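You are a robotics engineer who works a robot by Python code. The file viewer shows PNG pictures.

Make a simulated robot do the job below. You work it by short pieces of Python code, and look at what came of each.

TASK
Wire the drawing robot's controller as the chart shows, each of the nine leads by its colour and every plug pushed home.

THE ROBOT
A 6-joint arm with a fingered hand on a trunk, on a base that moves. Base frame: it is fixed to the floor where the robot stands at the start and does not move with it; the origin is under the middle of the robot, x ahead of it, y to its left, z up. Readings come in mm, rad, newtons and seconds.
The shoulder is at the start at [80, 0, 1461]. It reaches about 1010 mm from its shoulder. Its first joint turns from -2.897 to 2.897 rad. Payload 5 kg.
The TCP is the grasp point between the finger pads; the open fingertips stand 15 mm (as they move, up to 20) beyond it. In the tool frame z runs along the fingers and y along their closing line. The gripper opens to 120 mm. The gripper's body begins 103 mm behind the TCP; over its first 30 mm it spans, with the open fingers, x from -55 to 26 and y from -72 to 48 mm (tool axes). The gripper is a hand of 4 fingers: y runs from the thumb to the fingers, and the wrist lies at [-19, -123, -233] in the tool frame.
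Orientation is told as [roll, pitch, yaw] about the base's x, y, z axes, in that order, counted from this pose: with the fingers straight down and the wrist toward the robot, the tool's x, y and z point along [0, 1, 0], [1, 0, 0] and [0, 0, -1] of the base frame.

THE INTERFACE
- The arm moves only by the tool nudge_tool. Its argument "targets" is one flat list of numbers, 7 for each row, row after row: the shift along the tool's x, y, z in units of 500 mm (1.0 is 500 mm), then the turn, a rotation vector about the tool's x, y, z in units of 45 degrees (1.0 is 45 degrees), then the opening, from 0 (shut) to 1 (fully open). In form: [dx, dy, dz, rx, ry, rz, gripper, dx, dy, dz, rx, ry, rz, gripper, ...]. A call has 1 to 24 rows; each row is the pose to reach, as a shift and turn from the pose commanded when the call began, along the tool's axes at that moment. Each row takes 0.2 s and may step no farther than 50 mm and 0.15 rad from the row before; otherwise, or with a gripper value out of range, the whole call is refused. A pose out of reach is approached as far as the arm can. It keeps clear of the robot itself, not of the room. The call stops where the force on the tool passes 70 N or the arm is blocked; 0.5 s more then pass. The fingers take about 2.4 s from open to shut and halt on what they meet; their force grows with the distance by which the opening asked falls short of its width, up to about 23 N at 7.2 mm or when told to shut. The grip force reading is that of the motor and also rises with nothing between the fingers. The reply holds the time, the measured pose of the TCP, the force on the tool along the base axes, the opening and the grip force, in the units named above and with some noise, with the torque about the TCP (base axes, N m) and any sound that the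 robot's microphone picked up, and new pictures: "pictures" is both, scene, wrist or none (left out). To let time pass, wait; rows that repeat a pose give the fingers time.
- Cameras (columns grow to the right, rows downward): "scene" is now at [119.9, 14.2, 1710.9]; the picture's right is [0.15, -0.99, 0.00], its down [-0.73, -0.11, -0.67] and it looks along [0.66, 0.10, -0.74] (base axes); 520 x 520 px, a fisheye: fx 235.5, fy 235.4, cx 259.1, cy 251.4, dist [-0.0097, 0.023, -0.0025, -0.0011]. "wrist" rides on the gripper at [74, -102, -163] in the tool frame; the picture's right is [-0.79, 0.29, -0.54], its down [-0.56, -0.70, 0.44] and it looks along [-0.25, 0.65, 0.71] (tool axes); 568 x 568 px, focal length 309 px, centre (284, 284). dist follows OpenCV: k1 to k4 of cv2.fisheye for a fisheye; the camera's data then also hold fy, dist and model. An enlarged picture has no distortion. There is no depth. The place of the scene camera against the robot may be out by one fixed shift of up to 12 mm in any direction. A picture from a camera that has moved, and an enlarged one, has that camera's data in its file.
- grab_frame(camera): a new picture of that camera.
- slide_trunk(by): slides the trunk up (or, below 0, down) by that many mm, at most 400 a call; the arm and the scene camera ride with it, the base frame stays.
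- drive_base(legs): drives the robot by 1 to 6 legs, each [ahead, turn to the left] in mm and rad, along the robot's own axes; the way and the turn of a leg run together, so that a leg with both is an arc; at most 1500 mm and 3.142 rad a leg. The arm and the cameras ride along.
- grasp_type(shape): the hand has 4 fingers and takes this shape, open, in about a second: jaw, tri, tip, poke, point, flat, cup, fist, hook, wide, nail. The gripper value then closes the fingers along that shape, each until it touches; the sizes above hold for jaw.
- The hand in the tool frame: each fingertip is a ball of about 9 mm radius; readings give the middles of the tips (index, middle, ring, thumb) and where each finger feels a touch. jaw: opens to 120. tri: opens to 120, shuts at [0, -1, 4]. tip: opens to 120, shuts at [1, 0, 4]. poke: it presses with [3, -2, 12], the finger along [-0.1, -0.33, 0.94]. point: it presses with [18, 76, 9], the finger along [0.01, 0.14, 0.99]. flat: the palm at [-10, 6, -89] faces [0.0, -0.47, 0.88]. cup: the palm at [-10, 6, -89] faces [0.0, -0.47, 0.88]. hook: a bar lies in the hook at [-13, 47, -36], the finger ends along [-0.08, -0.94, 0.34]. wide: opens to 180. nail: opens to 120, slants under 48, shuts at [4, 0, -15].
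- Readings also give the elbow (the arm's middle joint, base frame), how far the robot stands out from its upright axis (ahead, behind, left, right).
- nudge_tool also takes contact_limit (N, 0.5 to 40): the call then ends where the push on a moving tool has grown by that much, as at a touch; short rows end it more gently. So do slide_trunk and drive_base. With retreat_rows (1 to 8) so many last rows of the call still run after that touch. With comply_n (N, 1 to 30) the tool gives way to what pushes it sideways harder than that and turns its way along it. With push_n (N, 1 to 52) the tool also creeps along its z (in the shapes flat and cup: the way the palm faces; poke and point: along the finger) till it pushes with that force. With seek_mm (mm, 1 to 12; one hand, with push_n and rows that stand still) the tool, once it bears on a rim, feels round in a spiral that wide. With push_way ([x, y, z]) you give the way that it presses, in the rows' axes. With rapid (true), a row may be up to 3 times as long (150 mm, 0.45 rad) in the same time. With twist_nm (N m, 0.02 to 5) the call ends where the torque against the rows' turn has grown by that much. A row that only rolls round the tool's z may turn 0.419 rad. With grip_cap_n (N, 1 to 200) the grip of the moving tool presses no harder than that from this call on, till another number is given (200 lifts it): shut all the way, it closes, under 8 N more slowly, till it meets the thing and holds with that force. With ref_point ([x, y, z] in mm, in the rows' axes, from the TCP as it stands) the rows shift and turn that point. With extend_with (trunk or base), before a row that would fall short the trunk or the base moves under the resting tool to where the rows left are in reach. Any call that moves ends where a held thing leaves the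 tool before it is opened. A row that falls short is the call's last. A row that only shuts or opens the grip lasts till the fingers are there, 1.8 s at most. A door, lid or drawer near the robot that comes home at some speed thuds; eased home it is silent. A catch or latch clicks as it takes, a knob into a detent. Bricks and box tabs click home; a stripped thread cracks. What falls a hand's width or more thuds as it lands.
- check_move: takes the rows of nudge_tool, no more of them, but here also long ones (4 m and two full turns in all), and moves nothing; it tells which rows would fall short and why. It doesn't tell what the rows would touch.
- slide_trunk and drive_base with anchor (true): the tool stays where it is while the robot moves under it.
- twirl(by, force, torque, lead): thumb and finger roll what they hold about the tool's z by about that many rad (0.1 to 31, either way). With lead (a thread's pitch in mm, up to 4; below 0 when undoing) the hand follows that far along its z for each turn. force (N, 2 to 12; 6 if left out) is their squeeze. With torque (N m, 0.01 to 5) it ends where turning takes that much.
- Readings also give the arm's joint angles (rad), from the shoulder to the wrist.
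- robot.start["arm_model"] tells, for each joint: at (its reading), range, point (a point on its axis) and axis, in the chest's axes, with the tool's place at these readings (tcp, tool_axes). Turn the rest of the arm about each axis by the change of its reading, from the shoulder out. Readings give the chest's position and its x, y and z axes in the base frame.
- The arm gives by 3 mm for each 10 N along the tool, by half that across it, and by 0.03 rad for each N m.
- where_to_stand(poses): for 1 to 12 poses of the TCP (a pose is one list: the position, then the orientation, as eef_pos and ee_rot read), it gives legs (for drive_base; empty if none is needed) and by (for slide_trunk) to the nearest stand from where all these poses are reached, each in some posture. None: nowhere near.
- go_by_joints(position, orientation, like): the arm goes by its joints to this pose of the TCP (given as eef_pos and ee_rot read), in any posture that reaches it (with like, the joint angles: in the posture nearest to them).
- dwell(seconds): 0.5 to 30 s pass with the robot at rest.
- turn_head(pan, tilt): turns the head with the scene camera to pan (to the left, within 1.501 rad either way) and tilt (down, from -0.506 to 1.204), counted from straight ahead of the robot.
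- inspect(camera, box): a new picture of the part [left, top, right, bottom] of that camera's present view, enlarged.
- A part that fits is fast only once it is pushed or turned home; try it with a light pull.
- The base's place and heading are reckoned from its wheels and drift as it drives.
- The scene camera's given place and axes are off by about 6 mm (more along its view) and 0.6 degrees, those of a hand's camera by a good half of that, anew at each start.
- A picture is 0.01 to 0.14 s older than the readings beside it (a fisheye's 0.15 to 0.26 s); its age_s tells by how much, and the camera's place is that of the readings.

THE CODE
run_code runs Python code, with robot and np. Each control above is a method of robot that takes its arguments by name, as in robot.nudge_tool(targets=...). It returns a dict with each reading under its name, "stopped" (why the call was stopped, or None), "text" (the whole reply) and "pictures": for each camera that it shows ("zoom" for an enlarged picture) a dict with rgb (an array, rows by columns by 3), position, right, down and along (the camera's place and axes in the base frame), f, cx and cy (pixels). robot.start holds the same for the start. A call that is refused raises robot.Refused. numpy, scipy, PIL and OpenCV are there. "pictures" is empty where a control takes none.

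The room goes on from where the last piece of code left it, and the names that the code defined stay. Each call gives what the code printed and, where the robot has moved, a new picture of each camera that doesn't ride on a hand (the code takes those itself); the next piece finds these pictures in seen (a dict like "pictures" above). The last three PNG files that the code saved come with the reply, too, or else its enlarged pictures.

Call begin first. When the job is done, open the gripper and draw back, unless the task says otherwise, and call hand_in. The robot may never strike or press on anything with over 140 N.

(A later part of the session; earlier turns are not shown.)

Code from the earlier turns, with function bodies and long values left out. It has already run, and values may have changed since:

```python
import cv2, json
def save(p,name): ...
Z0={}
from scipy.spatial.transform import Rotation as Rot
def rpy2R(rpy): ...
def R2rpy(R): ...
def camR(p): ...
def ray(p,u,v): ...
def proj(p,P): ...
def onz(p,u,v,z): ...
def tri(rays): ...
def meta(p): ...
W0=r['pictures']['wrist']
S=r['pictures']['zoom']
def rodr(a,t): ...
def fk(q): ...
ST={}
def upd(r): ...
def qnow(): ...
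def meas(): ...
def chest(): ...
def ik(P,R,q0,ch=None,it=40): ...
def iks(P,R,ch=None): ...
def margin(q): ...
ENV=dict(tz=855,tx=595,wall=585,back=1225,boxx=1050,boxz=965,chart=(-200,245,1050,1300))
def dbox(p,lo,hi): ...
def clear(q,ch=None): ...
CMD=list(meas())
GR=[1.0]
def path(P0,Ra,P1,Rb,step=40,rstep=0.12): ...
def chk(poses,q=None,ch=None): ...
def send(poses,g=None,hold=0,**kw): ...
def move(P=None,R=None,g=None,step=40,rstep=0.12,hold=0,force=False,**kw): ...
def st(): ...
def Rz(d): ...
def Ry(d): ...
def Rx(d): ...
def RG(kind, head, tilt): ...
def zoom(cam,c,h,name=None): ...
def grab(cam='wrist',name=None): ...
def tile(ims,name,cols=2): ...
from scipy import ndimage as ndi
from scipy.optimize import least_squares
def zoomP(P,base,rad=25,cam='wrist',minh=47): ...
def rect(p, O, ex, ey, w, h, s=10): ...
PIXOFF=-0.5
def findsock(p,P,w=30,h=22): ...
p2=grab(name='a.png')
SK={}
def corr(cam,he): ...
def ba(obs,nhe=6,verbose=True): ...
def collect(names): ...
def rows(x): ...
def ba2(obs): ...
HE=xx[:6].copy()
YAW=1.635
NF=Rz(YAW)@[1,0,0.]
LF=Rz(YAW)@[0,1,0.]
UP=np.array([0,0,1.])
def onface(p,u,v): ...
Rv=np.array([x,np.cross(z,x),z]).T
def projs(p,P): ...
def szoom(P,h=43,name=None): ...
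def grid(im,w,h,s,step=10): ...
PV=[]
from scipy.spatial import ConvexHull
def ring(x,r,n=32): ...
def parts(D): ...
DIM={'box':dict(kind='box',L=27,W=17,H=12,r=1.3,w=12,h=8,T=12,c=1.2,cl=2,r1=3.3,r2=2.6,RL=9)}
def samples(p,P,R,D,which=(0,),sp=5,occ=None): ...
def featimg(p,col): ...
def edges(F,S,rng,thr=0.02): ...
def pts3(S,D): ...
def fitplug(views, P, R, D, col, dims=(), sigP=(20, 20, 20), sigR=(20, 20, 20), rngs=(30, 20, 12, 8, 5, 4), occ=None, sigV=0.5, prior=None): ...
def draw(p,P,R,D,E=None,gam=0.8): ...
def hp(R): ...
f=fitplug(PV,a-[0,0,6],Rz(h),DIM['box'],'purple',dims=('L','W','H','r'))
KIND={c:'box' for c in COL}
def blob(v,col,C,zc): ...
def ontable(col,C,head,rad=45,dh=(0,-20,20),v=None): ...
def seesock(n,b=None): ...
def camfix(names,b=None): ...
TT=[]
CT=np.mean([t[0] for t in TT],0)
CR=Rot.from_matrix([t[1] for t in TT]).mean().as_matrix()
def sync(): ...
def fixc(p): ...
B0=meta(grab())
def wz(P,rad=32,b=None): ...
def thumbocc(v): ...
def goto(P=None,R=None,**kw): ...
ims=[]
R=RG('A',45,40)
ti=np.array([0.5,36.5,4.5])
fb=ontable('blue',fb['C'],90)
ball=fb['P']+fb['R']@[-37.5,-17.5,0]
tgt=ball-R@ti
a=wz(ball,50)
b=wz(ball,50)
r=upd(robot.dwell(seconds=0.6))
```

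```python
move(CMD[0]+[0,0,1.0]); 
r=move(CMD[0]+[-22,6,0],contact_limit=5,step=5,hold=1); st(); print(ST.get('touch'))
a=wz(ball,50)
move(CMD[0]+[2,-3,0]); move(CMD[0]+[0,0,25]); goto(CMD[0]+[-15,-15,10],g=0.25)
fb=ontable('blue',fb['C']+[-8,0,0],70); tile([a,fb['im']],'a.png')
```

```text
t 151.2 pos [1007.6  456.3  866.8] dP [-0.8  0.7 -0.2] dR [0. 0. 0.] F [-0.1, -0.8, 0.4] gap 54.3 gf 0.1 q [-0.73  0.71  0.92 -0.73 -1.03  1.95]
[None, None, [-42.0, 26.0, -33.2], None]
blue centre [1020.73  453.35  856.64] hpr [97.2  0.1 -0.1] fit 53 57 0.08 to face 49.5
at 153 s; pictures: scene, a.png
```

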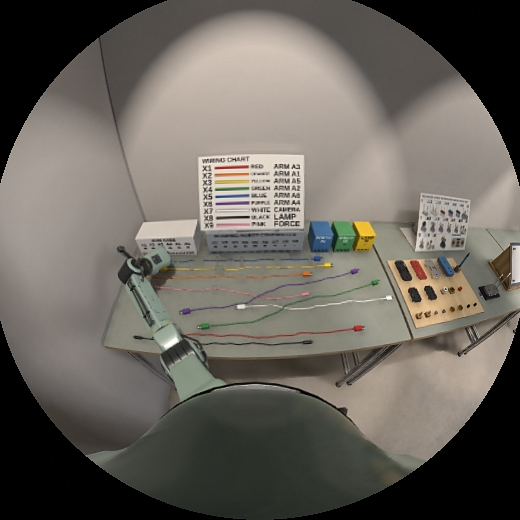

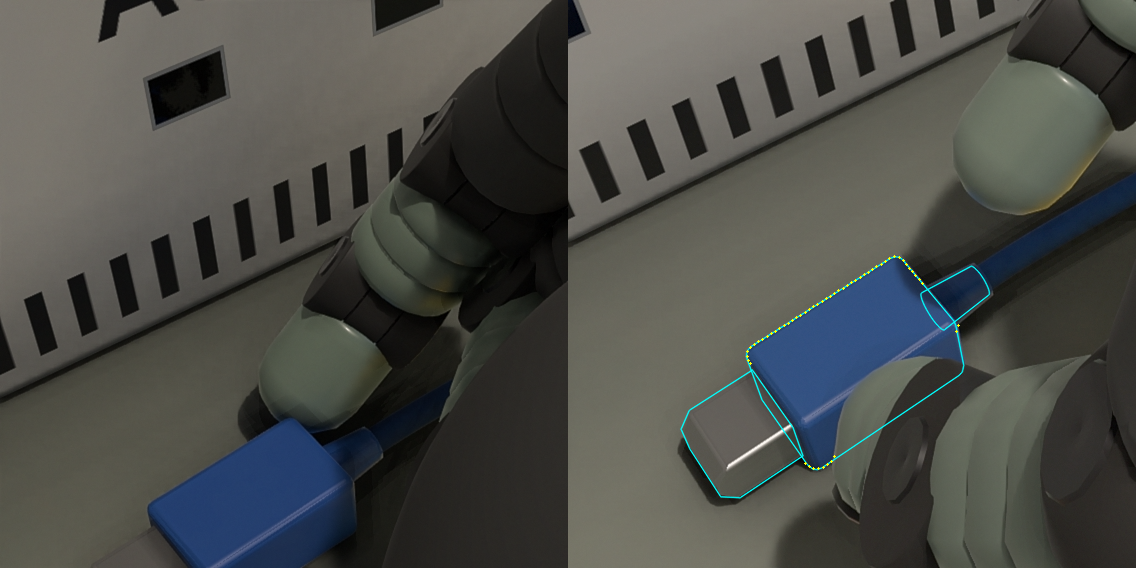

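```python
move(CMD[0]+[-60,-60,60],RG('A',70,30))
move([850,150,1000],RG('A',80,30)); 
move([750,40,1260.],Rv); 
def outline(w=120,h=110,s=5,zc=-30):
    Pm,Rm=meas(); z=szoom(Pm+Rm@[0,0,zc],43)
    im=rect(z,Pm+Rm@[0,-4,zc+1],Rm[:,1],Rm[:,2],w,h,s); im=(255*(im/255.)**0.6).astype(np.uint8); return grid(im,w,h,s)
ims=[]
r=upd(robot.grasp_type(shape='nail')); GR[0]=1
for g in (0.25,0.12):
    move(g=g,hold=12); ims.append(outline()); print(g,ST['finger_gap'],ST['fingertips'])
r=upd(robot.grasp_type(shape='tri')); GR[0]=1
move(g=0.14,hold=12); ims.append(outline()); print(g,ST['finger_gap'],ST['fingertips'])
r=upd(robot.grasp_type(shape='tip')); GR[0]=1
move(g=0.14,hold=12); ims.append(outline()); print(g,ST['finger_gap'],ST['fingertips'])
tile(ims,'a.png')
# chart corners from two earlier wrist views
c1=corr(p2,HE); c2=corr(W0,HE)
print(tri([ray(c1,60,208),ray(Z0['a'],453,214)]))
print(tri([ray(c2,483,74),ray(S,178.5,78)]))
```

```text
0.25 28.8 [[3.8, 24.9, -15.4], [-11.2, -3.9, -55.8], [-33.6, -8.1, -64.9], [3.0, -24.8, -16.1]]
0.12 14.4 [[5.0, 17.2, -14.9], [-11.2, -3.9, -55.8], [-32.3, -7.4, -65.9], [2.9, -17.4, -15.7]]
0.12 16.4 [[10.9, 16.4, 4.3], [-11.5, 18.1, 3.6], [-32.3, -7.4, -65.9], [0.0, -19.6, 4.8]]
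0.12 14.7 [[1.8, 16.9, 5.1], [-11.5, -4.8, -54.9], [-32.8, -8.2, -64.8], [-0.7, -18.0, 3.2]]
(array([1061.22,  229.29,  994.92]), [5.74, 5.74])
(array([1226.11,  242.14, 1237.01]), [6.63, 6.63])
at 179 s; pictures: scene, a.png
```

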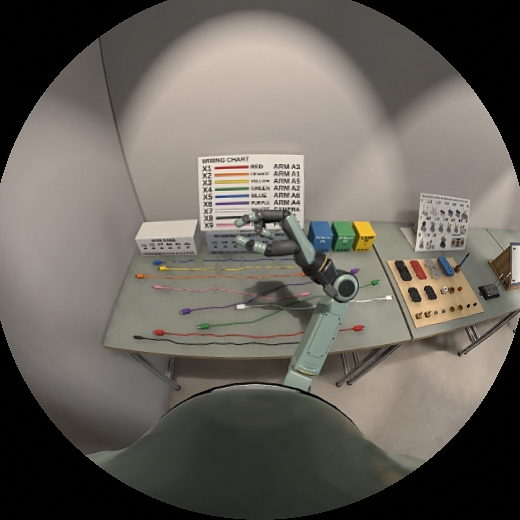

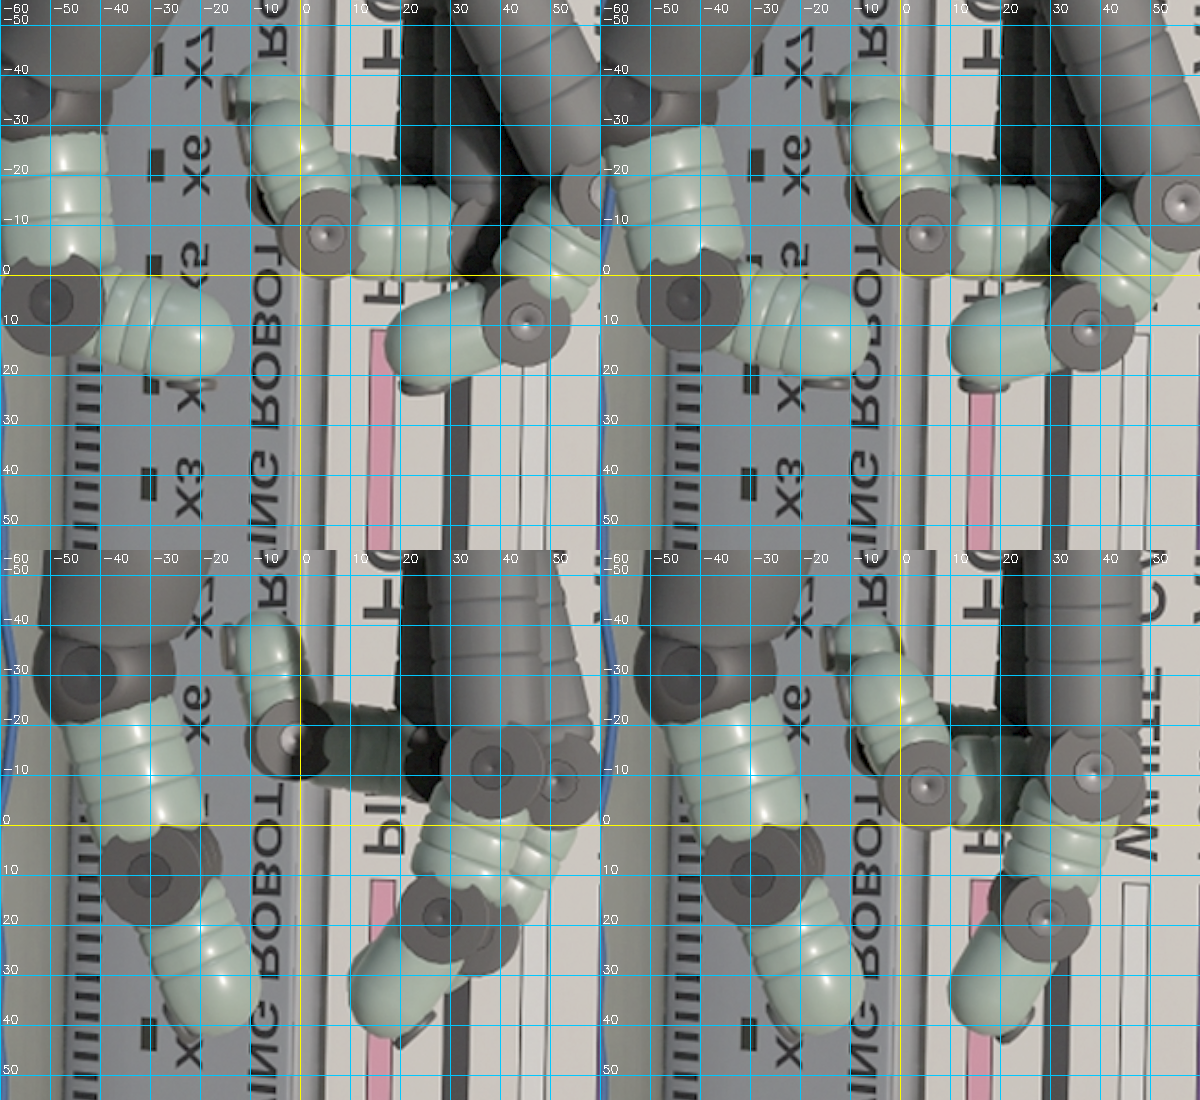

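```python
TZ=849.8
ENV['chart']=(-200,245,1100,1300)
BM=np.array([0.5,0,4.1])
def hover(C,h,kind,tilt,g=0.235):
    # stand so that the wrist camera sees the plug past the thumb
    R=RG(kind,h,tilt); x=R[:,0].copy(); x[2]=0; x/=np.linalg.norm(x)
    return goto(np.array([C[0],C[1],895.])-x*32,R,g=g)
def descend(f,kind,tilt,xg=16,dh=0,lim=3,g=None):
    R=RG(kind,f['h']+dh,tilt); G=f['P']-f['R'][:,0]*xg; G[2]=TZ+11; T=G-R@BM
    move(T+[0,0,22],R,g=g); move(T+[0,0,7],contact_limit=4)
    c=CMD[0].copy(); r=move(T+[0,0,-3],contact_limit=lim,step=1.5); 
    print('ball height',round((CMD[0]+CMD[1]@BM)[2]-TZ,1),'touch',r.get('touch'),'F',r['contact_force']); return r
H={}
def shut(f,**kw):
    r=move(g=0.0,hold=5,**kw); print('gap',r['finger_gap'],'gf',r['gripper_force'],'F',r['contact_force'],'tips',r['fingertips'][0],r['fingertips'][3],'touch',r.get('touch'))
    H.clear(); H.update(col=f['col'],P=CMD[1].T@(f['P']-CMD[0]),R=CMD[1].T@f['R']); return r
def plugw(): return CMD[0]+CMD[1]@H['P'],CMD[1]@H['R']
def inhand(rngs=(16,12,8,5,4),rad=34,keep=True,sigP=(5,5,5),sigR=(10,10,10)):
    col=H['col'];D=DIM[KIND[col]]; P,R=plugw(); v=wz(P-R[:,0]*8,rad)
    ym=(ST['fingertips'][0][1]+ST['fingertips'][3][1])/2
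    def prior(P2,R2):
        q=CMD[1].T@(P2-CMD[0]);a=CMD[1].T@R2[:,0]; t=(BM-q)@a
        return (q[1]+a[1]*t-ym)/1.0
    f=fitplug([v],P,R,D,col,sigP=sigP,sigR=(sigR[0] if D['kind']=='box' else .01,)+tuple(sigR[1:]),rngs=rngs,occ=thumbocc(v),prior=prior)
    f['im']=draw(v,f['P'],f['R'],D,f['E'][0]); f['v']=v
    print('in hand: hpr',hp(f['R']),'ball in plug',f['R'].T@(CMD[0]+CMD[1]@BM-f['P']),'change',f['x'][:6],'fit',f['good'],f['n'],round(f['med'],2))
    if keep: H.update(P=CMD[1].T@(f['P']-CMD[0]),R=CMD[1].T@f['R'])
    return f
move([820,200,980],RG('A',100,25),g=0.235)
hover([784,266],105,'A',22); fp=ontable('purple',[784,266],105)
descend(fp,'A',22); a=wz(fp['C'],34); shut(fp); f1=inhand()
move(CMD[0]+[0,0,40],step=8,hold=3); print(ST['finger_gap'],ST['contact_force'],ST.get('touch')); f2=inhand()
tile([fp['im'],a,f1['im'],f2['im']],'a.png')
```

```text
purple centre [785.26 265.75 856.87] hpr [105.8   0.1   0.3] fit 86 90 0.1 to face 290.2
STOPPED: stopped in row 5: the force on the tool changed by as much as was asked; the commanded pose now lies on the row's line, as far along as the tool got
ball height 13.0 touch [None, None, None, [-6.6, -27.5, 15.4]] F [-0.2, 0.1, 0.4]
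gap 14.6 gf 10.2 F [0.2, 0.1, -0.2] tips [2.3, 14.6, 5.2] [0.7, -17.3, 3.0] touch [[2.4, 8.2, 4.0], None, None, [0.2, -8.7, 3.3]]
in hand: hpr [109.    0.7   0.2] ball in plug [-15.33  -0.89   4.37] change [ 0.68  1.9   1.56 -0.03 -0.63  3.24] fit 34 44 0.27
14.3 [-0.4, 0.2, -0.7] [[1.4, 7.6, 3.9], None, None, [1.1, -9.7, 3.3]]
in hand: hpr [107.6   2.   -3.5] ball in plug [-15.7   -1.42   3.59] change [ 0.48  0.25  0.73 -3.72 -1.18 -1.48] fit 36 42 0.2
at 191 s; pictures: scene, a.png
```

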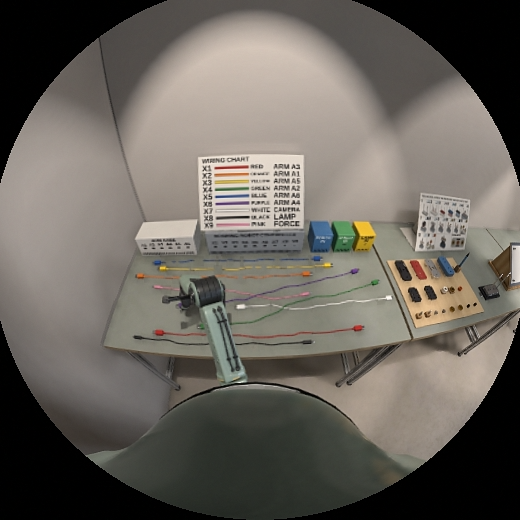

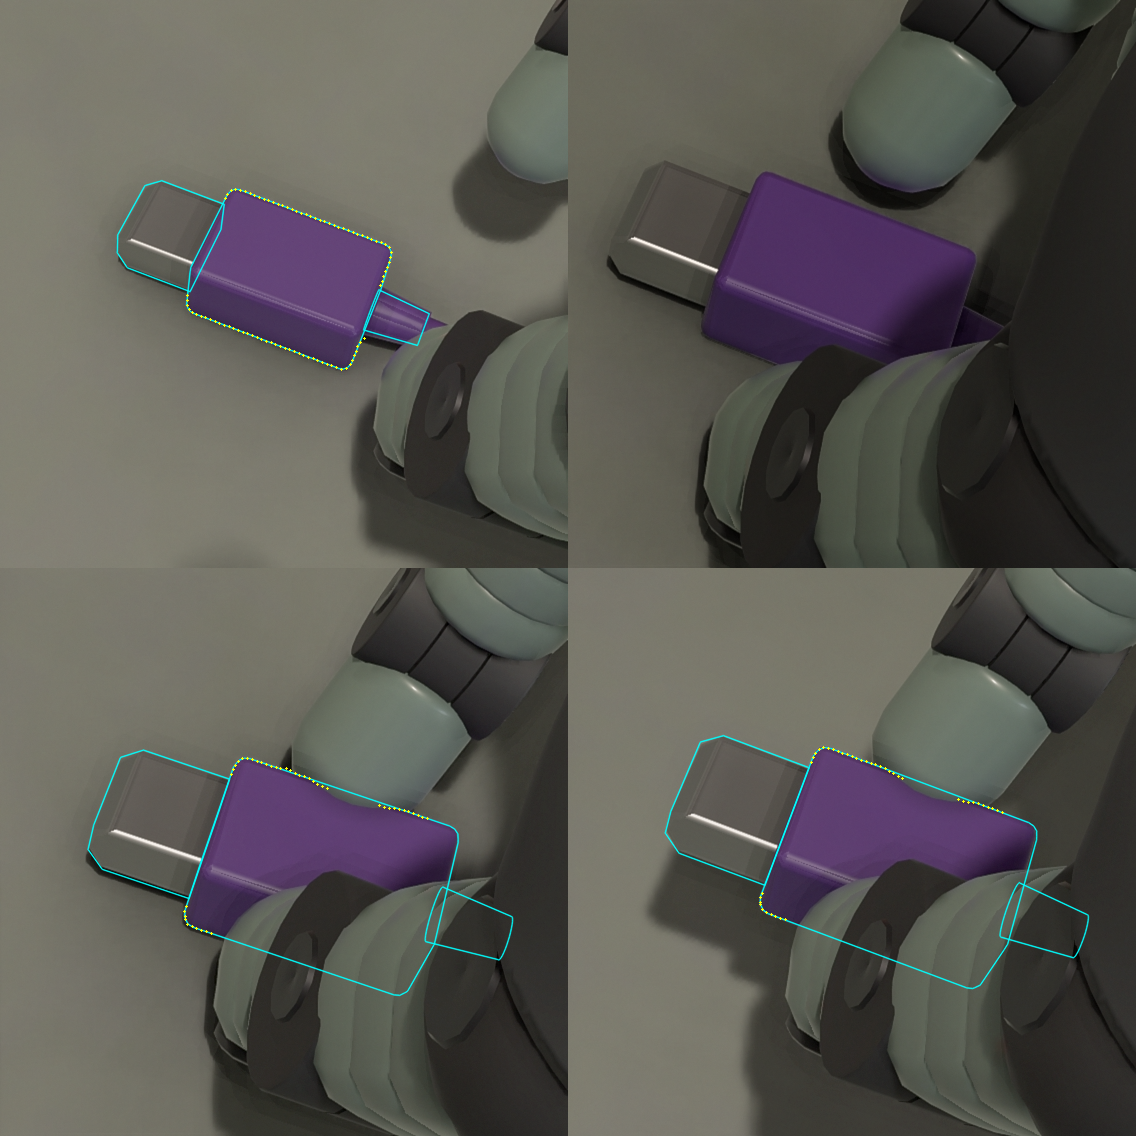

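```python
def samples(p,P,R,D,sp=5,occ=None,tip=True):
    ps=parts(D); uv=[proj(p,q@R.T+P) for q in ps]; hs=[ConvexHull(u) for u in uv]; out=[]
    cx=(R.T@(p['position']-P))[0]
    for k in ((0,1) if tip else (0,)):
        v=hs[k].vertices; acc=0
        for a,b in zip(v,np.roll(v,-1)):
            e=uv[k][b]-uv[k][a]; l=np.linalg.norm(e); n=np.array([e[1],-e[0]])/max(l,1e-9)
            while acc<l:
                t=acc/l; u=uv[k][a]+e*t; acc+=sp; X=ps[k][a]*(1-t)+ps[k][b]*t
                d=[(hs[j].equations@np.r_[u,1]).max() for j in range(3)]; ty=0
                if k==0:
                    if d[1]<4 and cx>2: continue
                    if d[2]<4 and (cx<-D['L']-2 or D['kind']=='box'): continue
                    if d[2]<4: continue
                else:
                    if X[0]<0.01 and cx>12 and d[0]<-4: ty=1
                    elif d[0]>5 and X[0]>0.01: ty=2
                    else: continue
                if occ is not None and occ(u,P+R@X): continue
                out.append((k,a,b,t,u[0],u[1],n[0],n[1],ty))
            acc-=l
    return np.array(out).reshape(-1,9)
_fi=featimg
def feats(p,col):
    im=cv2.GaussianBlur(np.asarray(p['rgb']).astype(np.float32),(0,0),1.0); lg=np.log(im+10); m=lg.mean(2,keepdims=True)
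    return _fi(p,col),(m+(lg-m)*3).astype(np.float32)
def edges(FF,S,rng,thr=0.02):
    if len(S)==0: return S,np.zeros((0,2))
    F,G=FF
    d=np.arange(-rng,rng+.01,.5); X=(S[:,4:5]+S[:,6:7]*d+PIXOFF).astype(np.float32);Y=(S[:,5:6]+S[:,7:8]*d+PIXOFF).astype(np.float32)
    dv=lambda I:-np.gradient(ndi.gaussian_filter1d(cv2.remap(I,X,Y,cv2.INTER_LINEAR,borderMode=cv2.BORDER_REPLICATE),1.5,axis=1),axis=1)*2
    g=dv(F); g[S[:,8]==1]*=-1; g2=np.sqrt((dv(G)**2).mean(2)); g[S[:,8]==2]=g2[S[:,8]==2]
    sg=np.where(S[:,8:9]==2,min(rng,3.),rng)
    i=np.clip((g*np.exp(-.5*(d/sg)**2)).argmax(1),1,len(d)-2);k=np.arange(len(S))
    for _ in range(4): i=np.clip(i+(g[k,i+1]>g[k,i])*1-(g[k,i-1]>g[k,i])*1,1,len(d)-2)
    a,b,c=g[k,i-1],g[k,i],g[k,i+1]; off=d[i]+.5*np.clip((a-c)/(2*(a-2*b+c)-1e-9),-1,1)
    ok=(b>np.where(S[:,8]==2,0.012,thr))&(np.abs(off)<rng-.8)
    return S[ok],S[ok,4:6]+S[ok,6:8]*off[ok,None]
def fitplug(views,P,R,D,col,dims=(),sigP=(20,20,20),sigR=(20,20,20),rngs=(30,20,12,8,5,4),occ=None,sigV=0.5,prior=None,tiprng=8):
    Fs=[feats(v,col) for v in views]; D=dict(D); nv=len(views); nd=len(dims)
    x=np.r_[np.zeros(6),[D[k] for k in dims],np.zeros(3*nv if nv>1 else 0)]; C0=np.array([-D['L']/2,0,0])
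    occs=occ if isinstance(occ,list) else [occ]*nv
    def un(x):
        R2=R@Rot.from_rotvec(np.radians(x[3:6])).as_matrix(); P2=P+R@C0+R@x[:3]-R2@C0; D2=dict(D); D2.update(zip(dims,x[6:6+nd]))
        return P2,R2,D2,(x[6+nd:].reshape(-1,3) if nv>1 else np.zeros((1,3)))
    for rng in rngs:
        P2,R2,D2,o=un(x); E=[edges(F,samples(v,P2+o[i],R2,D2,occ=occs[i],tip=rng<=tiprng),rng) for i,(v,F) in enumerate(zip(views,Fs))]
        fix=None if nd else [pts3(S,D2).reshape(-1,3) for S,_ in E]
        sc=max(0.6,rng/5)
        def res(x):
            P2,R2,D2,o=un(x); out=[]
            for i,(S,U) in enumerate(E):
                e=((proj(views[i],(fix[i] if fix else pts3(S,D2))@R2.T+P2+o[i])-U)*S[:,6:8]).sum(1)/sc
                out.append(np.sign(e)*np.sqrt(np.log1p(e*e))*np.where(S[:,8]==2,.6,1))
            out+= [x[:3]/sigP,x[3:6]/sigR,o.ravel()/sigV]
            if prior: out.append(np.atleast_1d(prior(P2,R2)))
            return np.concatenate(out)
        s=least_squares(res,x,max_nfev=15); x=s.x
    P2,R2,D2,o=un(x); n=sum(len(S) for S,_ in E); e=np.sqrt(np.expm1(s.fun[:n]**2))*sc
    sd=np.sqrt(np.diag(np.linalg.pinv(s.jac.T@s.jac)))
    return dict(P=P2,R=R2,D=D2,o=o,n=n,good=int((e<1).sum()),med=float(np.median(e)) if n else 9,E=E,x=x,sd=sd)
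def thumbocc(v):
    Pm,Rm=CMD; t=np.array(ST['fingertips'][3]); ch=[(t,9.8),(t+[0,-12,-23],12),(t+[-1,-21,-63],14)]
    sp=[]
    for (a,ra),(b,rb) in zip(ch,ch[1:]):
        for s in np.linspace(0,1,8):
            Q=Pm+Rm@(a*(1-s)+b*s); sp.append(np.r_[proj(v,Q),(ra*(1-s)+rb*s)*v['f']/((Q-v['position'])@v['along'])*1.05])
    sp=np.array(sp); ti=Pm+Rm@ST['fingertips'][0]; o=v['position']
    def f(u,X):
        if (np.hypot(*(sp[:,:2]-u).T)<sp[:,2]).any(): return True
        d=(o-X)/np.linalg.norm(o-X); k=max(0,(ti-X)@d)
        return np.linalg.norm(X+k*d-ti)<10.3
    return f
f=fitplug(PV,f['P'],f['R'],DIM['box'],'purple',dims=('w','h','T','c','cl'),rngs=(16,12,8,8,5,4,4),sigV=1.0); print(f['D'],f['good'],f['n'],f['med'])
ims=[draw(v,f['P']+f['o'][i],f['R'],f['D'],f['E'][i]) for i,v in enumerate(PV)]
for k in ('w','h','T','c','cl'): DIM['box'][k]=float(f['D'][k])
f2=inhand(); print(f2['sd'])
P1=CMD[0].copy();R1=CMD[1].copy()
move(P1+[20,-30,10],RG('A',20,22),step=15,rstep=0.08,hold=3); print(ST['finger_gap'],ST['gripper_force'],ST['contact_force'],ST.get('touch')); f3=inhand(); print(f3['sd'])
tile(ims+[f2['im'],f3['im'],grab()],'a.png',3)
```

```text
Traceback (most recent call last):
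  File "code33", line 75, in <module>
    f=fitplug(PV,f['P'],f['R'],DIM['box'],'purple',dims=('w','h','T','c','cl'),rngs=(16,12,8,8,5,4,4),sigV=1.0); print(f['D'],f['good'],f['n'],f['med'])
  File "code33", line 59, in fitplug
    s=least_squares(res,x,max_nfev=15); x=s.x
  File "code33", line 54, in res
    e=((proj(views[i],(fix[i] if fix else pts3(S,D2))@R2.T+P2+o[i])-U)*S[:,6:8]).sum(1)/sc
                      ~~~~~~~~~~~~~~~~~~~~~~~~~~~~~~~^~~~~
ValueError: matmul: Input operand 1 has a mismatch in its core dimension 0, with gufunc signature (n?,k),(k,m?)->(n?,m?) (size 3 is different from 0)
at 191 s; pictures: none, as the robot has not moved
```

```python
f=fitplug(PV,f['P'],f['R'],DIM['box'],'purple',rngs=(16,12,8,5),sigV=1.0,tiprng=0)
PV2=[dict(v,position=v['position']-f['o'][i]) for i,v in enumerate(PV)]
f=fitplug(PV2,f['P'],f['R'],DIM['box'],'purple',dims=('w','h','T','c','cl'),rngs=(8,6,5,4,4),sigV=0.1); print(f['D'],f['good'],f['n'],f['med'])
ims=[draw(v,f['P']+f['o'][i],f['R'],f['D'],f['E'][i]) for i,v in enumerate(PV2)]
for k in ('w','h','T','c','cl'): DIM['box'][k]=float(f['D'][k])
f2=inhand(); print(f2['sd'])
P1=CMD[0].copy();R1=CMD[1].copy()
move(P1+[20,-30,10],RG('A',30,22),step=15,rstep=0.08,hold=3); print(ST['finger_gap'],ST['gripper_force'],ST['contact_force'],ST.get('touch')); f3=inhand(); print(f3['sd'])
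tile(ims+[f2['im'],f3['im'],grab()],'a.png',3)
```

```text
{'kind': 'box', 'L': 27.9, 'W': 16.75, 'H': 14.15, 'r': 1.54, 'w': np.float64(11.501999962344684), 'h': np.float64(8.516803018288941), 'T': np.float64(12.03116153451461), 'c': np.float64(0.5277434308408104), 'cl': np.float64(1.0651791859113475), 'r1': 3.3, 'r2': 2.6, 'RL': 8.8} 479 502 0.10045451945659079
in hand: hpr [106.9   0.9   1. ] ball in plug [-15.81   0.14   5.73] change [ 0.   -1.14 -2.17  4.46  1.05 -0.62] fit 108 111 0.13
[0.03 0.14 0.27 1.18 0.32 0.2 ]
14.3 9.9 [0.9, 0.3, -0.3] [[2.1, 7.3, 4.1], None, None, [1.2, -9.1, 3.3]]
in hand: hpr [32.   2.1 -0.6] ball in plug [-15.85  -0.39   5.29] change [ 0.15  0.38  0.47 -1.84 -1.17  0.62] fit 111 116 0.1
[0.03 0.15 0.24 0.93 0.3  0.19]
at 195 s; pictures: scene, a.png
```

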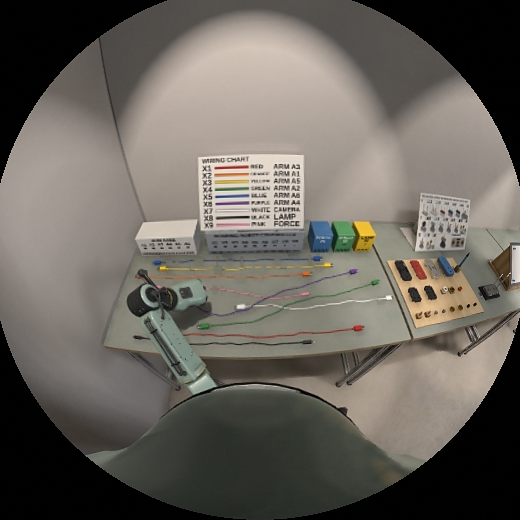

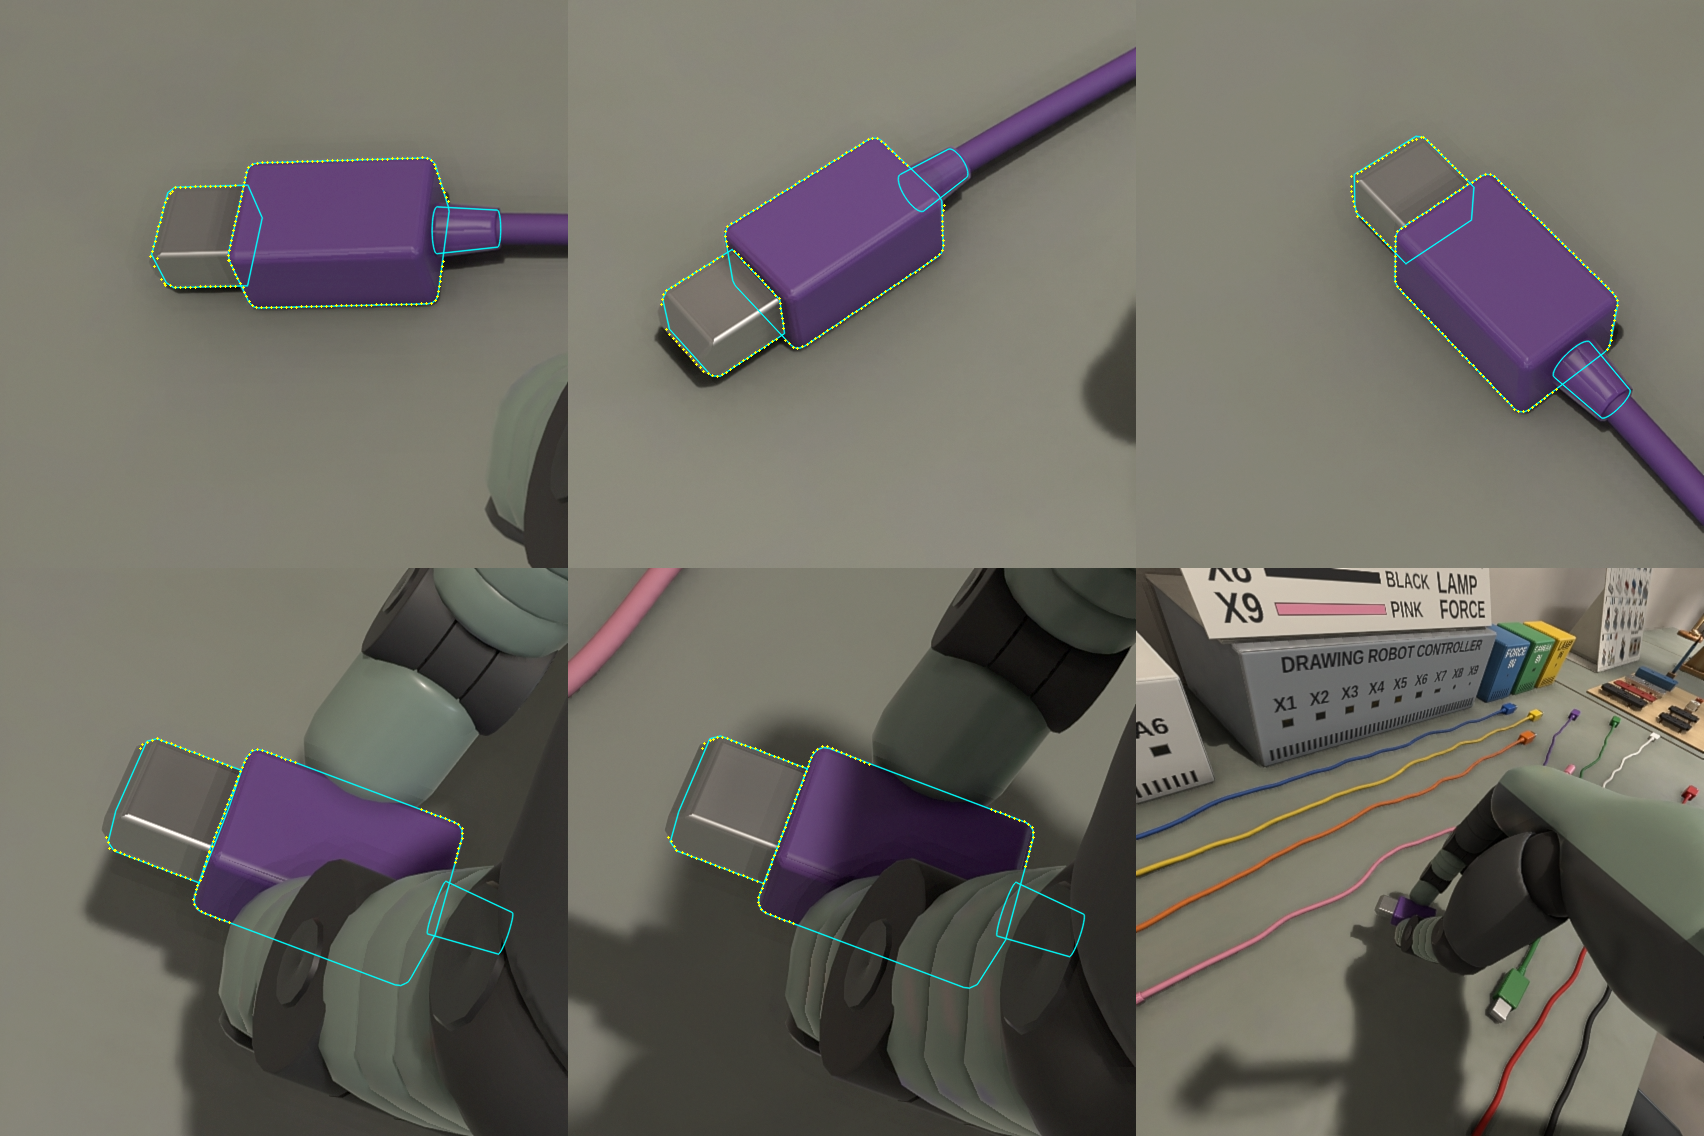

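```python
DIM['box'].update(T=13.4,cl=2.4,c=1.3,w=11.8,h=8.6)
f=fitplug(PV2,f['P'],f['R'],DIM['box'],'purple',dims=('w','h','T','c','cl'),rngs=(4,4,3,3),sigV=0.1); print(f['D'],f['good'],f['n'],f['med'])
im0=draw(PV2[0],f['P'],f['R'],f['D'],f['E'][0]); im1=draw(PV2[1],f['P'],f['R'],f['D'],f['E'][1]); Dn=f['D']
def putdown(g=0.235,up=30):
    P,R=plugw(); dz=P[2]-(TZ+DIM[KIND[H['col']]]['H']/2)
    if dz>8: move(CMD[0]-[0,0,dz-6],step=15); dz=6
    move(CMD[0]-[0,0,dz+1.5],contact_limit=3,step=2)
    move(g=g,hold=3); P,R=plugw(); move(CMD[0]+[0,0,up],step=10); return P,R
move(P1,R1,step=15,rstep=0.08); putdown()
move([930,380,930],RG('A',85,22))
hover(fb['C'],85,'A',22); fb=ontable('blue',fb['C'],97); b=grab()
tile([im0,im1,fb['im'],b],'a.png')
```

```text
{'kind': 'box', 'L': 27.9, 'W': 16.75, 'H': 14.15, 'r': 1.54, 'w': np.float64(11.445312048037474), 'h': np.float64(8.6049157876559), 'T': np.float64(12.704591128801942), 'c': np.float64(0.793329538610611), 'cl': np.float64(1.726339949155724), 'r1': 3.3, 'r2': 2.6, 'RL': 8.8} 490 495 0.10965658056402387
STOPPED: stopped in row 4: the force on the tool changed by as much as was asked; the commanded pose now lies on the row's line, as far along as the tool got
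blue centre [1020.94  453.09  856.92] hpr [97.2 -0.6 -0. ] fit 151 160 0.19 to face 49.3
at 208 s; pictures: scene, a.png
```

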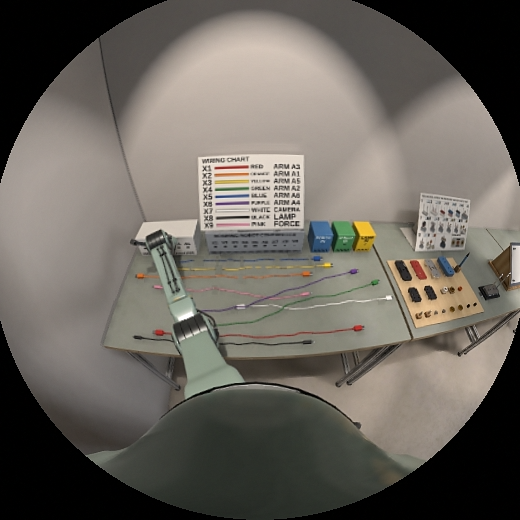

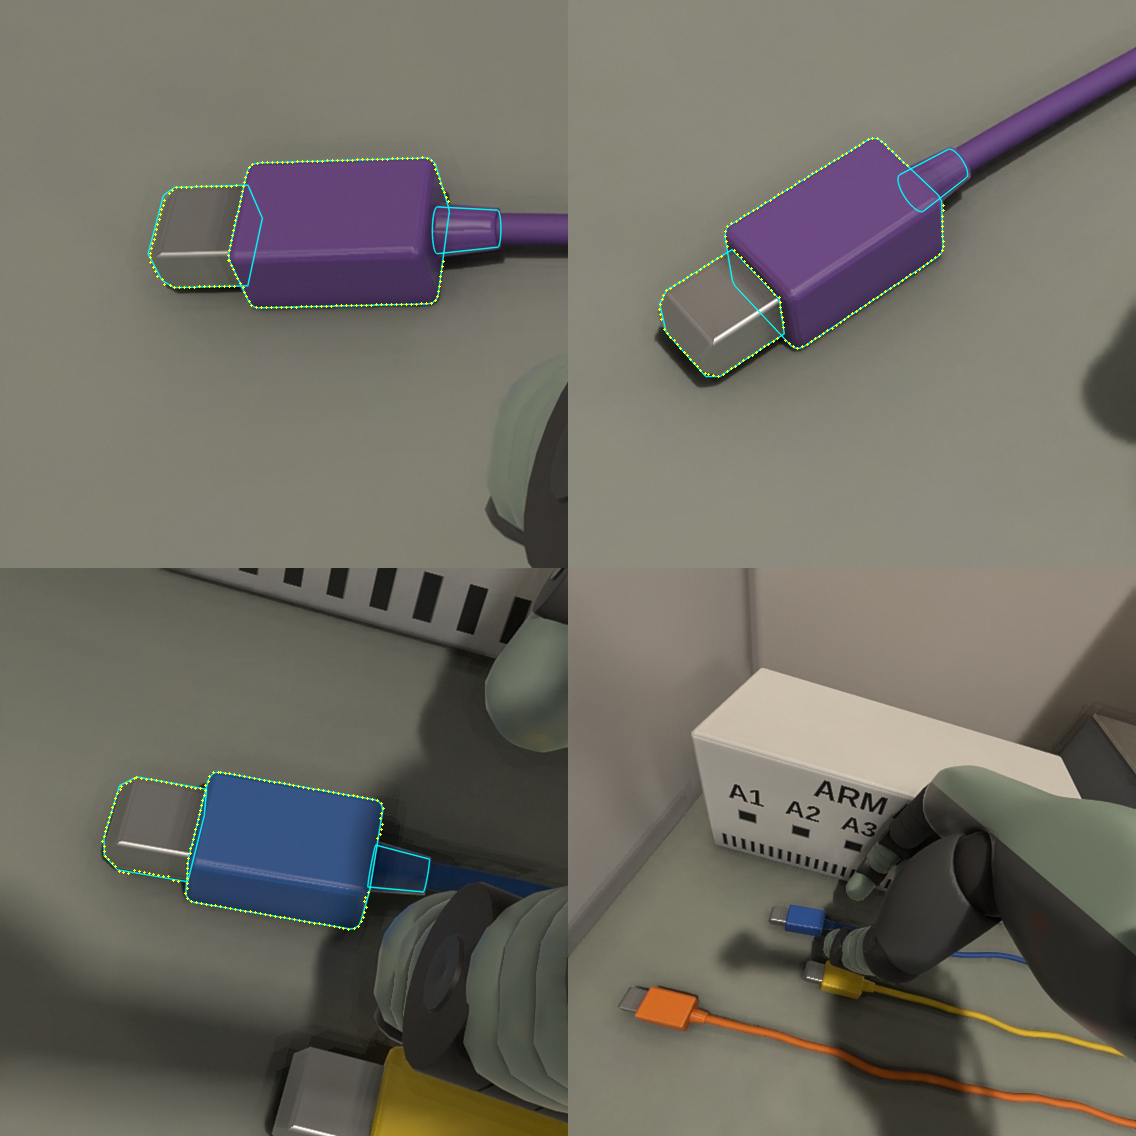

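```python
for k in ('w','h','T','c','cl'): DIM['box'][k]=float(Dn[k])
def fingers(P,R,ty=None):
    ty=(ST['fingertips'][0][1]-ST['fingertips'][3][1])/2 if ty is None else ty; e=ty-21
    L=[('it',[1,ty,4.5],9.3),('id',[2,31+.6*e,-10],9),('im',[4,40+.4*e,-39],10),('ik',[10,37,-95],11),('tt',[0,-ty,3.4],9.7),('td',[0,-33-.8*e,-19],12),('tm',[3,-42-.5*e,-59],15),('tb',[8,-38,-90],20),('mm',[-14,37,-40],10),('md',[-12,5,-37],9),('rm',[-38,34,-44],11),('rp',[-38,22,-42],10),('rk',[-40,35,-92],12),('pl',[-48,-10,-110],14),('cam',CT,22)]
    return [l[0] for l in L],np.array([P+R@l[1] for l in L]),np.array([l[2] for l in L])
def fclear(P,R,ty=None,extra=()):
    n,X,r=fingers(P,R,ty); s=(X-SK['X1'])@NF
    d=np.hypot(np.maximum(0,-s),np.maximum(0,X[:,2]-964))-r
    ch=np.where((X[:,1]>-215)&(X[:,1]<255)&(X[:,2]>964),(-s+(X[:,2]-964)*0.4)*0.93-r,999); d=np.minimum(d,ch)
    o={'box':(round(d.min(),1),n[d.argmin()]),'wall':round((588-X[:,1]-r).min())}
    for nm,(Pp,Rp) in extra:
        q=(X-Pp)@Rp; dd=np.minimum(dbox(q,[-28,-8.4,-7.1],[0,8.4,7.1]),np.minimum(dbox(q,[0,-5.8,-4.3],[12.7,5.8,4.3]),dbox(q,[-37,-3,-3],[-28,3,3])))-r; o[nm]=(round(dd.min(),1),n[dd.argmin()])
    return o
fy=ontable('yellow',[995,412],90)
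for hh in (78,83,88):
  for sh in (0,2.5):
    R=RG('A',hh,22); G=fb['P']-fb['R'][:,0]*15; G[2]=TZ+12.5; T=G-R@BM-R[:,1]*sh
    print(hh,sh,fclear(T,R,22.5,[('y',(fy['P'],fy['R'])),('b',(fb['P'],fb['R']))]))
save(fy['v'] if 'v' in fy else dict(rgb=fy['im']),'a.png')
```

```text
yellow centre [985.71 414.79 856.92] hpr [91.5  0.1 -0. ] fit 91 101 0.44 to face 85.6
78 0 {'box': (np.float64(2.8), 'im'), 'wall': 86, 'y': (np.float64(6.9), 'tt'), 'b': (np.float64(3.4), 'tt')}
78 2.5 {'box': (np.float64(5.2), 'im'), 'wall': 86, 'y': (np.float64(6.4), 'tt'), 'b': (np.float64(1.4), 'it')}
83 0 {'box': (np.float64(1.0), 'im'), 'wall': 95, 'y': (np.float64(5.1), 'tt'), 'b': (np.float64(3.9), 'tt')}
83 2.5 {'box': (np.float64(3.4), 'im'), 'wall': 95, 'y': (np.float64(4.3), 'tt'), 'b': (np.float64(1.8), 'it')}
88 0 {'box': (np.float64(-0.5), 'im'), 'wall': 105, 'y': (np.float64(3.5), 'tt'), 'b': (np.float64(4.2), 'tt')}
88 2.5 {'box': (np.float64(2.0), 'im'), 'wall': 105, 'y': (np.float64(2.2), 'tt'), 'b': (np.float64(2.1), 'it')}
at 208 s; pictures: a.png
```

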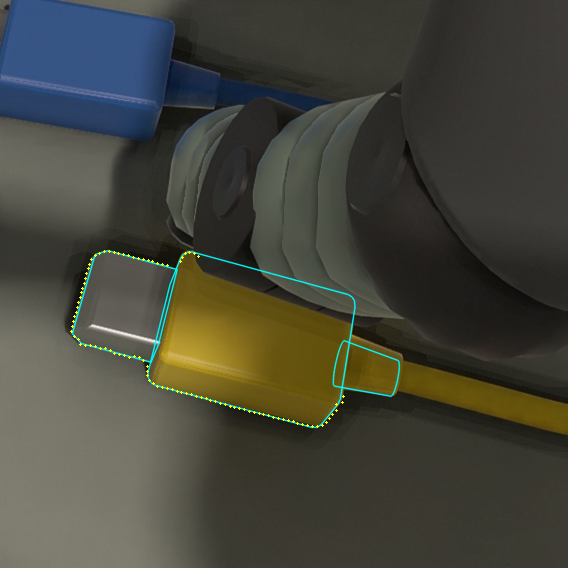

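```python
def descend(f,kind,tilt,xg=16,dh=0,lim=3,g=None,sh=0,press=0):
    R=RG(kind,f['h']+dh,tilt); G=f['P']-f['R'][:,0]*xg; G[2]=TZ+11; T=G-R@BM-R[:,1]*sh
    move(T+[0,0,24],R,g=g,contact_limit=5); r=move(T+[0,0,6],contact_limit=4)
    if not r['stopped']: r=move(T+[0,0,-3],contact_limit=lim,step=1.5)
    if press: r=move(CMD[0]-[0,0,press],hold=1)
    print('ball height',round((CMD[0]+CMD[1]@BM)[2]-TZ,1),'touch',r.get('touch'),'F',r['contact_force']); return r
_send=send
def send(poses,g=None,hold=0,**kw):
    g=GR[0] if g is None else g; GR[0]=g
    poses=list(poses)+[poses[-1]]*hold
    for i in range(0,len(poses),24):
        part=poses[i:i+24]; t=[]
        for P,R in part: t+=list(CMD[1].T@(P-CMD[0])/500)+list(Rot.from_matrix(CMD[1].T@R).as_rotvec()/(np.pi/4))+[g]
        ST.pop('touch',None); r=upd(robot.nudge_tool(targets=[float(x) for x in t],**kw))
        for l in r['text'].split('\n'):
            if any(w in l.lower() for w in('sound','click','thud','short','left the','slid')): print('  >>',l)
        if r['stopped'] or 'push_n' in kw or 'comply_n' in kw:
            Rc=CMD[1]; sync()
            if r['stopped']: print('STOPPED:',r['stopped'][:60]); break
        else: CMD[:]=part[-1]
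    return r
move(g=0.21,hold=2)
descend(fb,'A',22,xg=15,dh=-10,sh=2.2,press=0.8); a=wz(fb['C'],34)
shut(fb); move(CMD[0]+[-15,0,40],step=8,hold=2); print(ST['finger_gap'],ST['gripper_force'],ST.get('touch')); f1=inhand(rngs=(24,16,12,8,5,4))
tile([a,f1['im']],'a.png')
```

```text
Traceback (most recent call last):
  File "code37", line 24, in <module>
    descend(fb,'A',22,xg=15,dh=-10,sh=2.2,press=0.8); a=wz(fb['C'],34)
    ~~~~~~~^^^^^^^^^^^^^^^^^^^^^^^^^^^^^^^^^^^^^^^^^
  File "code37", line 4, in descend
    move(T+[0,0,24],R,g=g,contact_limit=5); r=move(T+[0,0,6],contact_limit=4)
    ~~~~^^^^^^^^^^^^^^^^^^^^^^^^^^^^^^^^^^
  File "code7", line 73, in move
    if c['margin']<0.02 or c['clear'][0]<0 or c['err']>2e-3 or c['jump']>0.8: raise Exception('path: %s'%c)
                                                                              ^^^^^^^^^^^^^^^^^^^^^^^^^^^^^
Exception: path: {'q': array([-0.56,  0.81,  0.94, -0.12, -1.01,  0.76]), 'margin': 0.9, 'clear': (-2, 'box', 24), 'jump': np.float64(0.12), 'err': np.float64(0.0)}
at 209 s; pictures: scene
```

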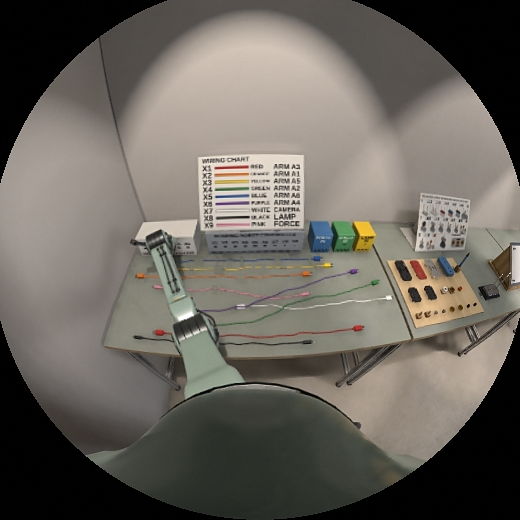

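```python
def clear(q,ch=None,pose=None):
    c,C=ch if ch is not None else chest()
    p,R,pts,axs=fk(q); pts=pts@C.T+c; p=C@p+c; R=C@R
    sp=[];nm=[]
    for a,b,rad in[(1,2,70),(2,3,65),(3,4,58),(4,5,45)]:
        for t in np.linspace(0,1,5): sp.append(np.r_[pts[a]*(1-t)+pts[b]*t,rad]); nm.append('L%d'%a)
    for l,rad in[([-15,-50,-140],42),([-15,-10,-120],38)]: sp.append(np.r_[p+R@l,rad]); nm.append('palm')
    n,X,r=fingers(p,R); sp=np.r_[np.array(sp),np.c_[X,r-1]]; nm+=n; X=sp[:,:3]; s=(X-SK['X1'])@NF
    d={'table':dbox(X,[595,-2000,810],[1300,600,850])+np.array([8*(k in('it','tt')) for k in nm]),'wall':586-X[:,1],'back':1225-X[:,0],
       'box':np.where(X[:,1]>-560,np.hypot(np.maximum(0,-s),np.maximum(0,X[:,2]-964)),999),
       'chart':np.where((X[:,1]>-215-sp[:,3])&(X[:,1]<255+sp[:,3])&(X[:,2]>964),(-s+(X[:,2]-964)*0.4)*0.93,999)}
    m={k:(v-sp[:,3]).min() for k,v in d.items()}; k=min(m,key=m.get)
    return round(float(m[k])),k,nm[int(np.argmin(d[k]-sp[:,3]))]
descend(fb,'A',22,xg=15,dh=-10,sh=2.2,press=0.8); a=wz(fb['C'],34)
shut(fb); move(CMD[0]+[-15,0,40],step=8,hold=2); print(ST['finger_gap'],ST['gripper_force'],ST.get('touch')); f1=inhand(rngs=(24,16,12,8,5,4))
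tile([a,f1['im']],'a.png')
```

```text
STOPPED: stopped in row 6: the force on the tool changed by as much a
ball height 12.3 touch [None, None, None, [-7.2, -24.3, 13.7]] F [1.0, 0.7, 2.2]
gap 12.4 gf 10.5 F [-0.3, 0.0, 1.3] tips [1.4, 14.2, 5.3] [1.2, -16.5, 4.1] touch [[0.7, 8.3, 4.1], None, None, [1.6, -9.8, 4.6]]
12.9 10.1 [[1.2, 8.5, 3.9], None, None, [2.1, -9.4, 3.8]]
in hand: hpr [94.9 -0.7  2.4] ball in plug [-16.5    0.02   5.91] change [ 0.24  3.45 -0.79  2.46  0.07 -2.36] fit 130 136 0.23
at 218 s; pictures: scene, a.png
```

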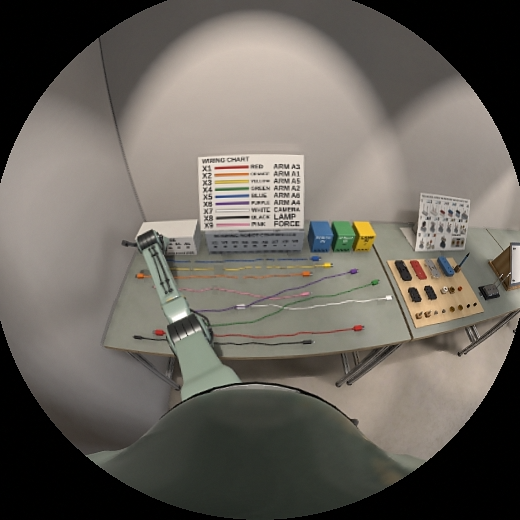

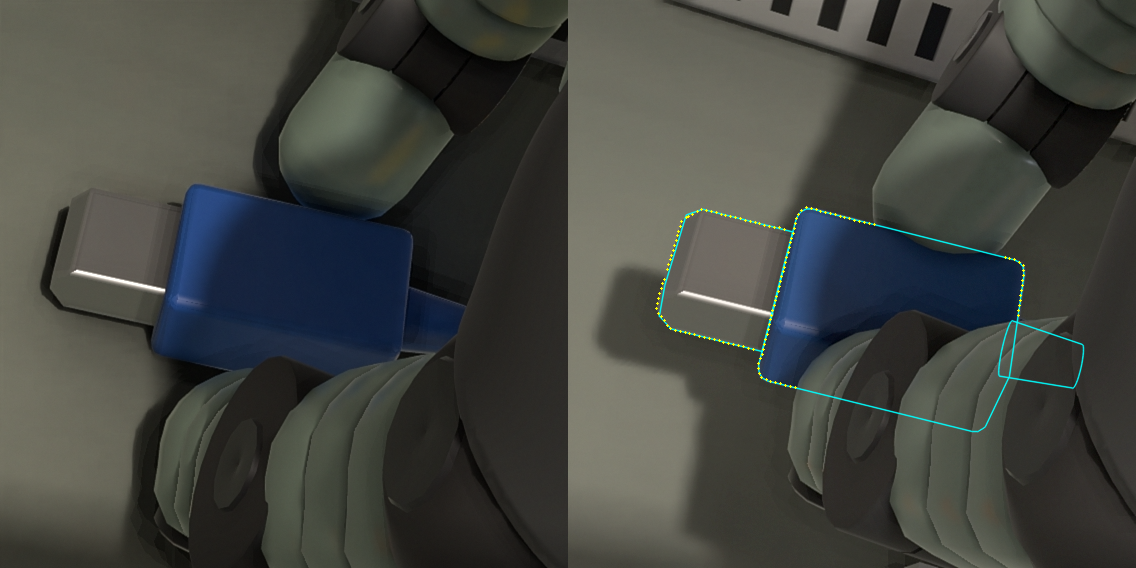

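```python
RS=Rz(YAW)
def toolfor(Pp,Rp):
    R=Rp@H['R'].T; return Pp-R@H['P'],R
def plugto(Pp,Rp,**kw): return move(*toolfor(np.array(Pp,float),Rp),**kw)
def pre(n,d,dy=0,dz=0): return SK[n]-NF*(DIM[KIND[H['col']]]['T']+d)+LF*dy+UP*dz
DONE={}
def wfix(n,sig=0.8,show=False):
    # shift my command frame so that the seen sockets fall on their known places
    A=np.eye(3)/sig**2;y=np.zeros(3);used=[];rs=[]
    for k in sorted(SK,key=lambda k:np.linalg.norm(SK[k]-SK[n]))[:7]:
        if k in DONE: continue
        s=seesock(k)
        if s is None: continue
        ex={'X7':(12.9,5.6),'CAMERA':(12.9,5.6),'X8':(5.6,5.6),'LAMP':(5.6,5.6),'X9':(3.8,3.8),'FORCE':(3.8,3.8)}.get(k,(13,9))
        if abs(s['w']/ex[0]-1)>.17 or abs(s['h']/ex[1]-1)>.17: continue
        o,d=ray(s['v'],*s['uv']); M=np.eye(3)-np.outer(d,d); w=1/(0.05+np.linalg.norm(SK[k]-SK[n])*0.0015)**2
        A+=M*w; y+=w*M@(SK[k]-o); used.append(k); rs.append((M,SK[k]-o))
    dl=np.linalg.solve(A,y); CMD[0]=CMD[0]+dl
    print('fix',dl,used,'res',[round(float(np.linalg.norm(M@(v-dl))),2) for M,v in rs]); return dl
def rel(n):
    P,R=plugw(); D=DIM[KIND[H['col']]]; t=RS.T@(P+R[:,0]*D['T']-SK[n]); print('tip vs',n,t,'hpr',hp(RS.T@R)); return t
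def lineup(n,d,fix=True,**kw):
    plugto(pre(n,d),RS,hold=3,step=15,rstep=0.08,**kw)
    if fix: wfix(n)
    f=inhand(); rel(n); return f
plugto([1000,400,915],Rz(50),step=15,rstep=0.08); 
plugto(pre('A6',55),RS,step=15,rstep=0.08,hold=2); sync()
f1=lineup('A6',50); f2=lineup('A6',20); f3=lineup('A6',4)
tile([f1['im'],f2['im'],f3['im'],grab()],'a.png')
```

```text
Traceback (most recent call last):
  File "code39", line 28, in <module>
    plugto(pre('A6',55),RS,step=15,rstep=0.08,hold=2); sync()
    ~~~~~~^^^^^^^^^^^^^^^^^^^^^^^^^^^^^^^^^^^^^^^^^^^
  File "code39", line 5, in plugto
    def plugto(Pp,Rp,**kw): return move(*toolfor(np.array(Pp,float),Rp),**kw)
                                   ~~~~^^^^^^^^^^^^^^^^^^^^^^^^^^^^^^^^^^^^^^
  File "code7", line 73, in move
    if c['margin']<0.02 or c['clear'][0]<0 or c['err']>2e-3 or c['jump']>0.8: raise Exception('path: %s'%c)
                                                                              ^^^^^^^^^^^^^^^^^^^^^^^^^^^^^
Exception: path: {'q': array([-0.67,  1.18,  0.21, -0.73, -1.66,  2.51]), 'margin': 0.17, 'clear': (55, 'table', 'tt'), 'jump': np.float64(0.28), 'err': np.float64(0.0071)}
at 221 s; pictures: scene
```

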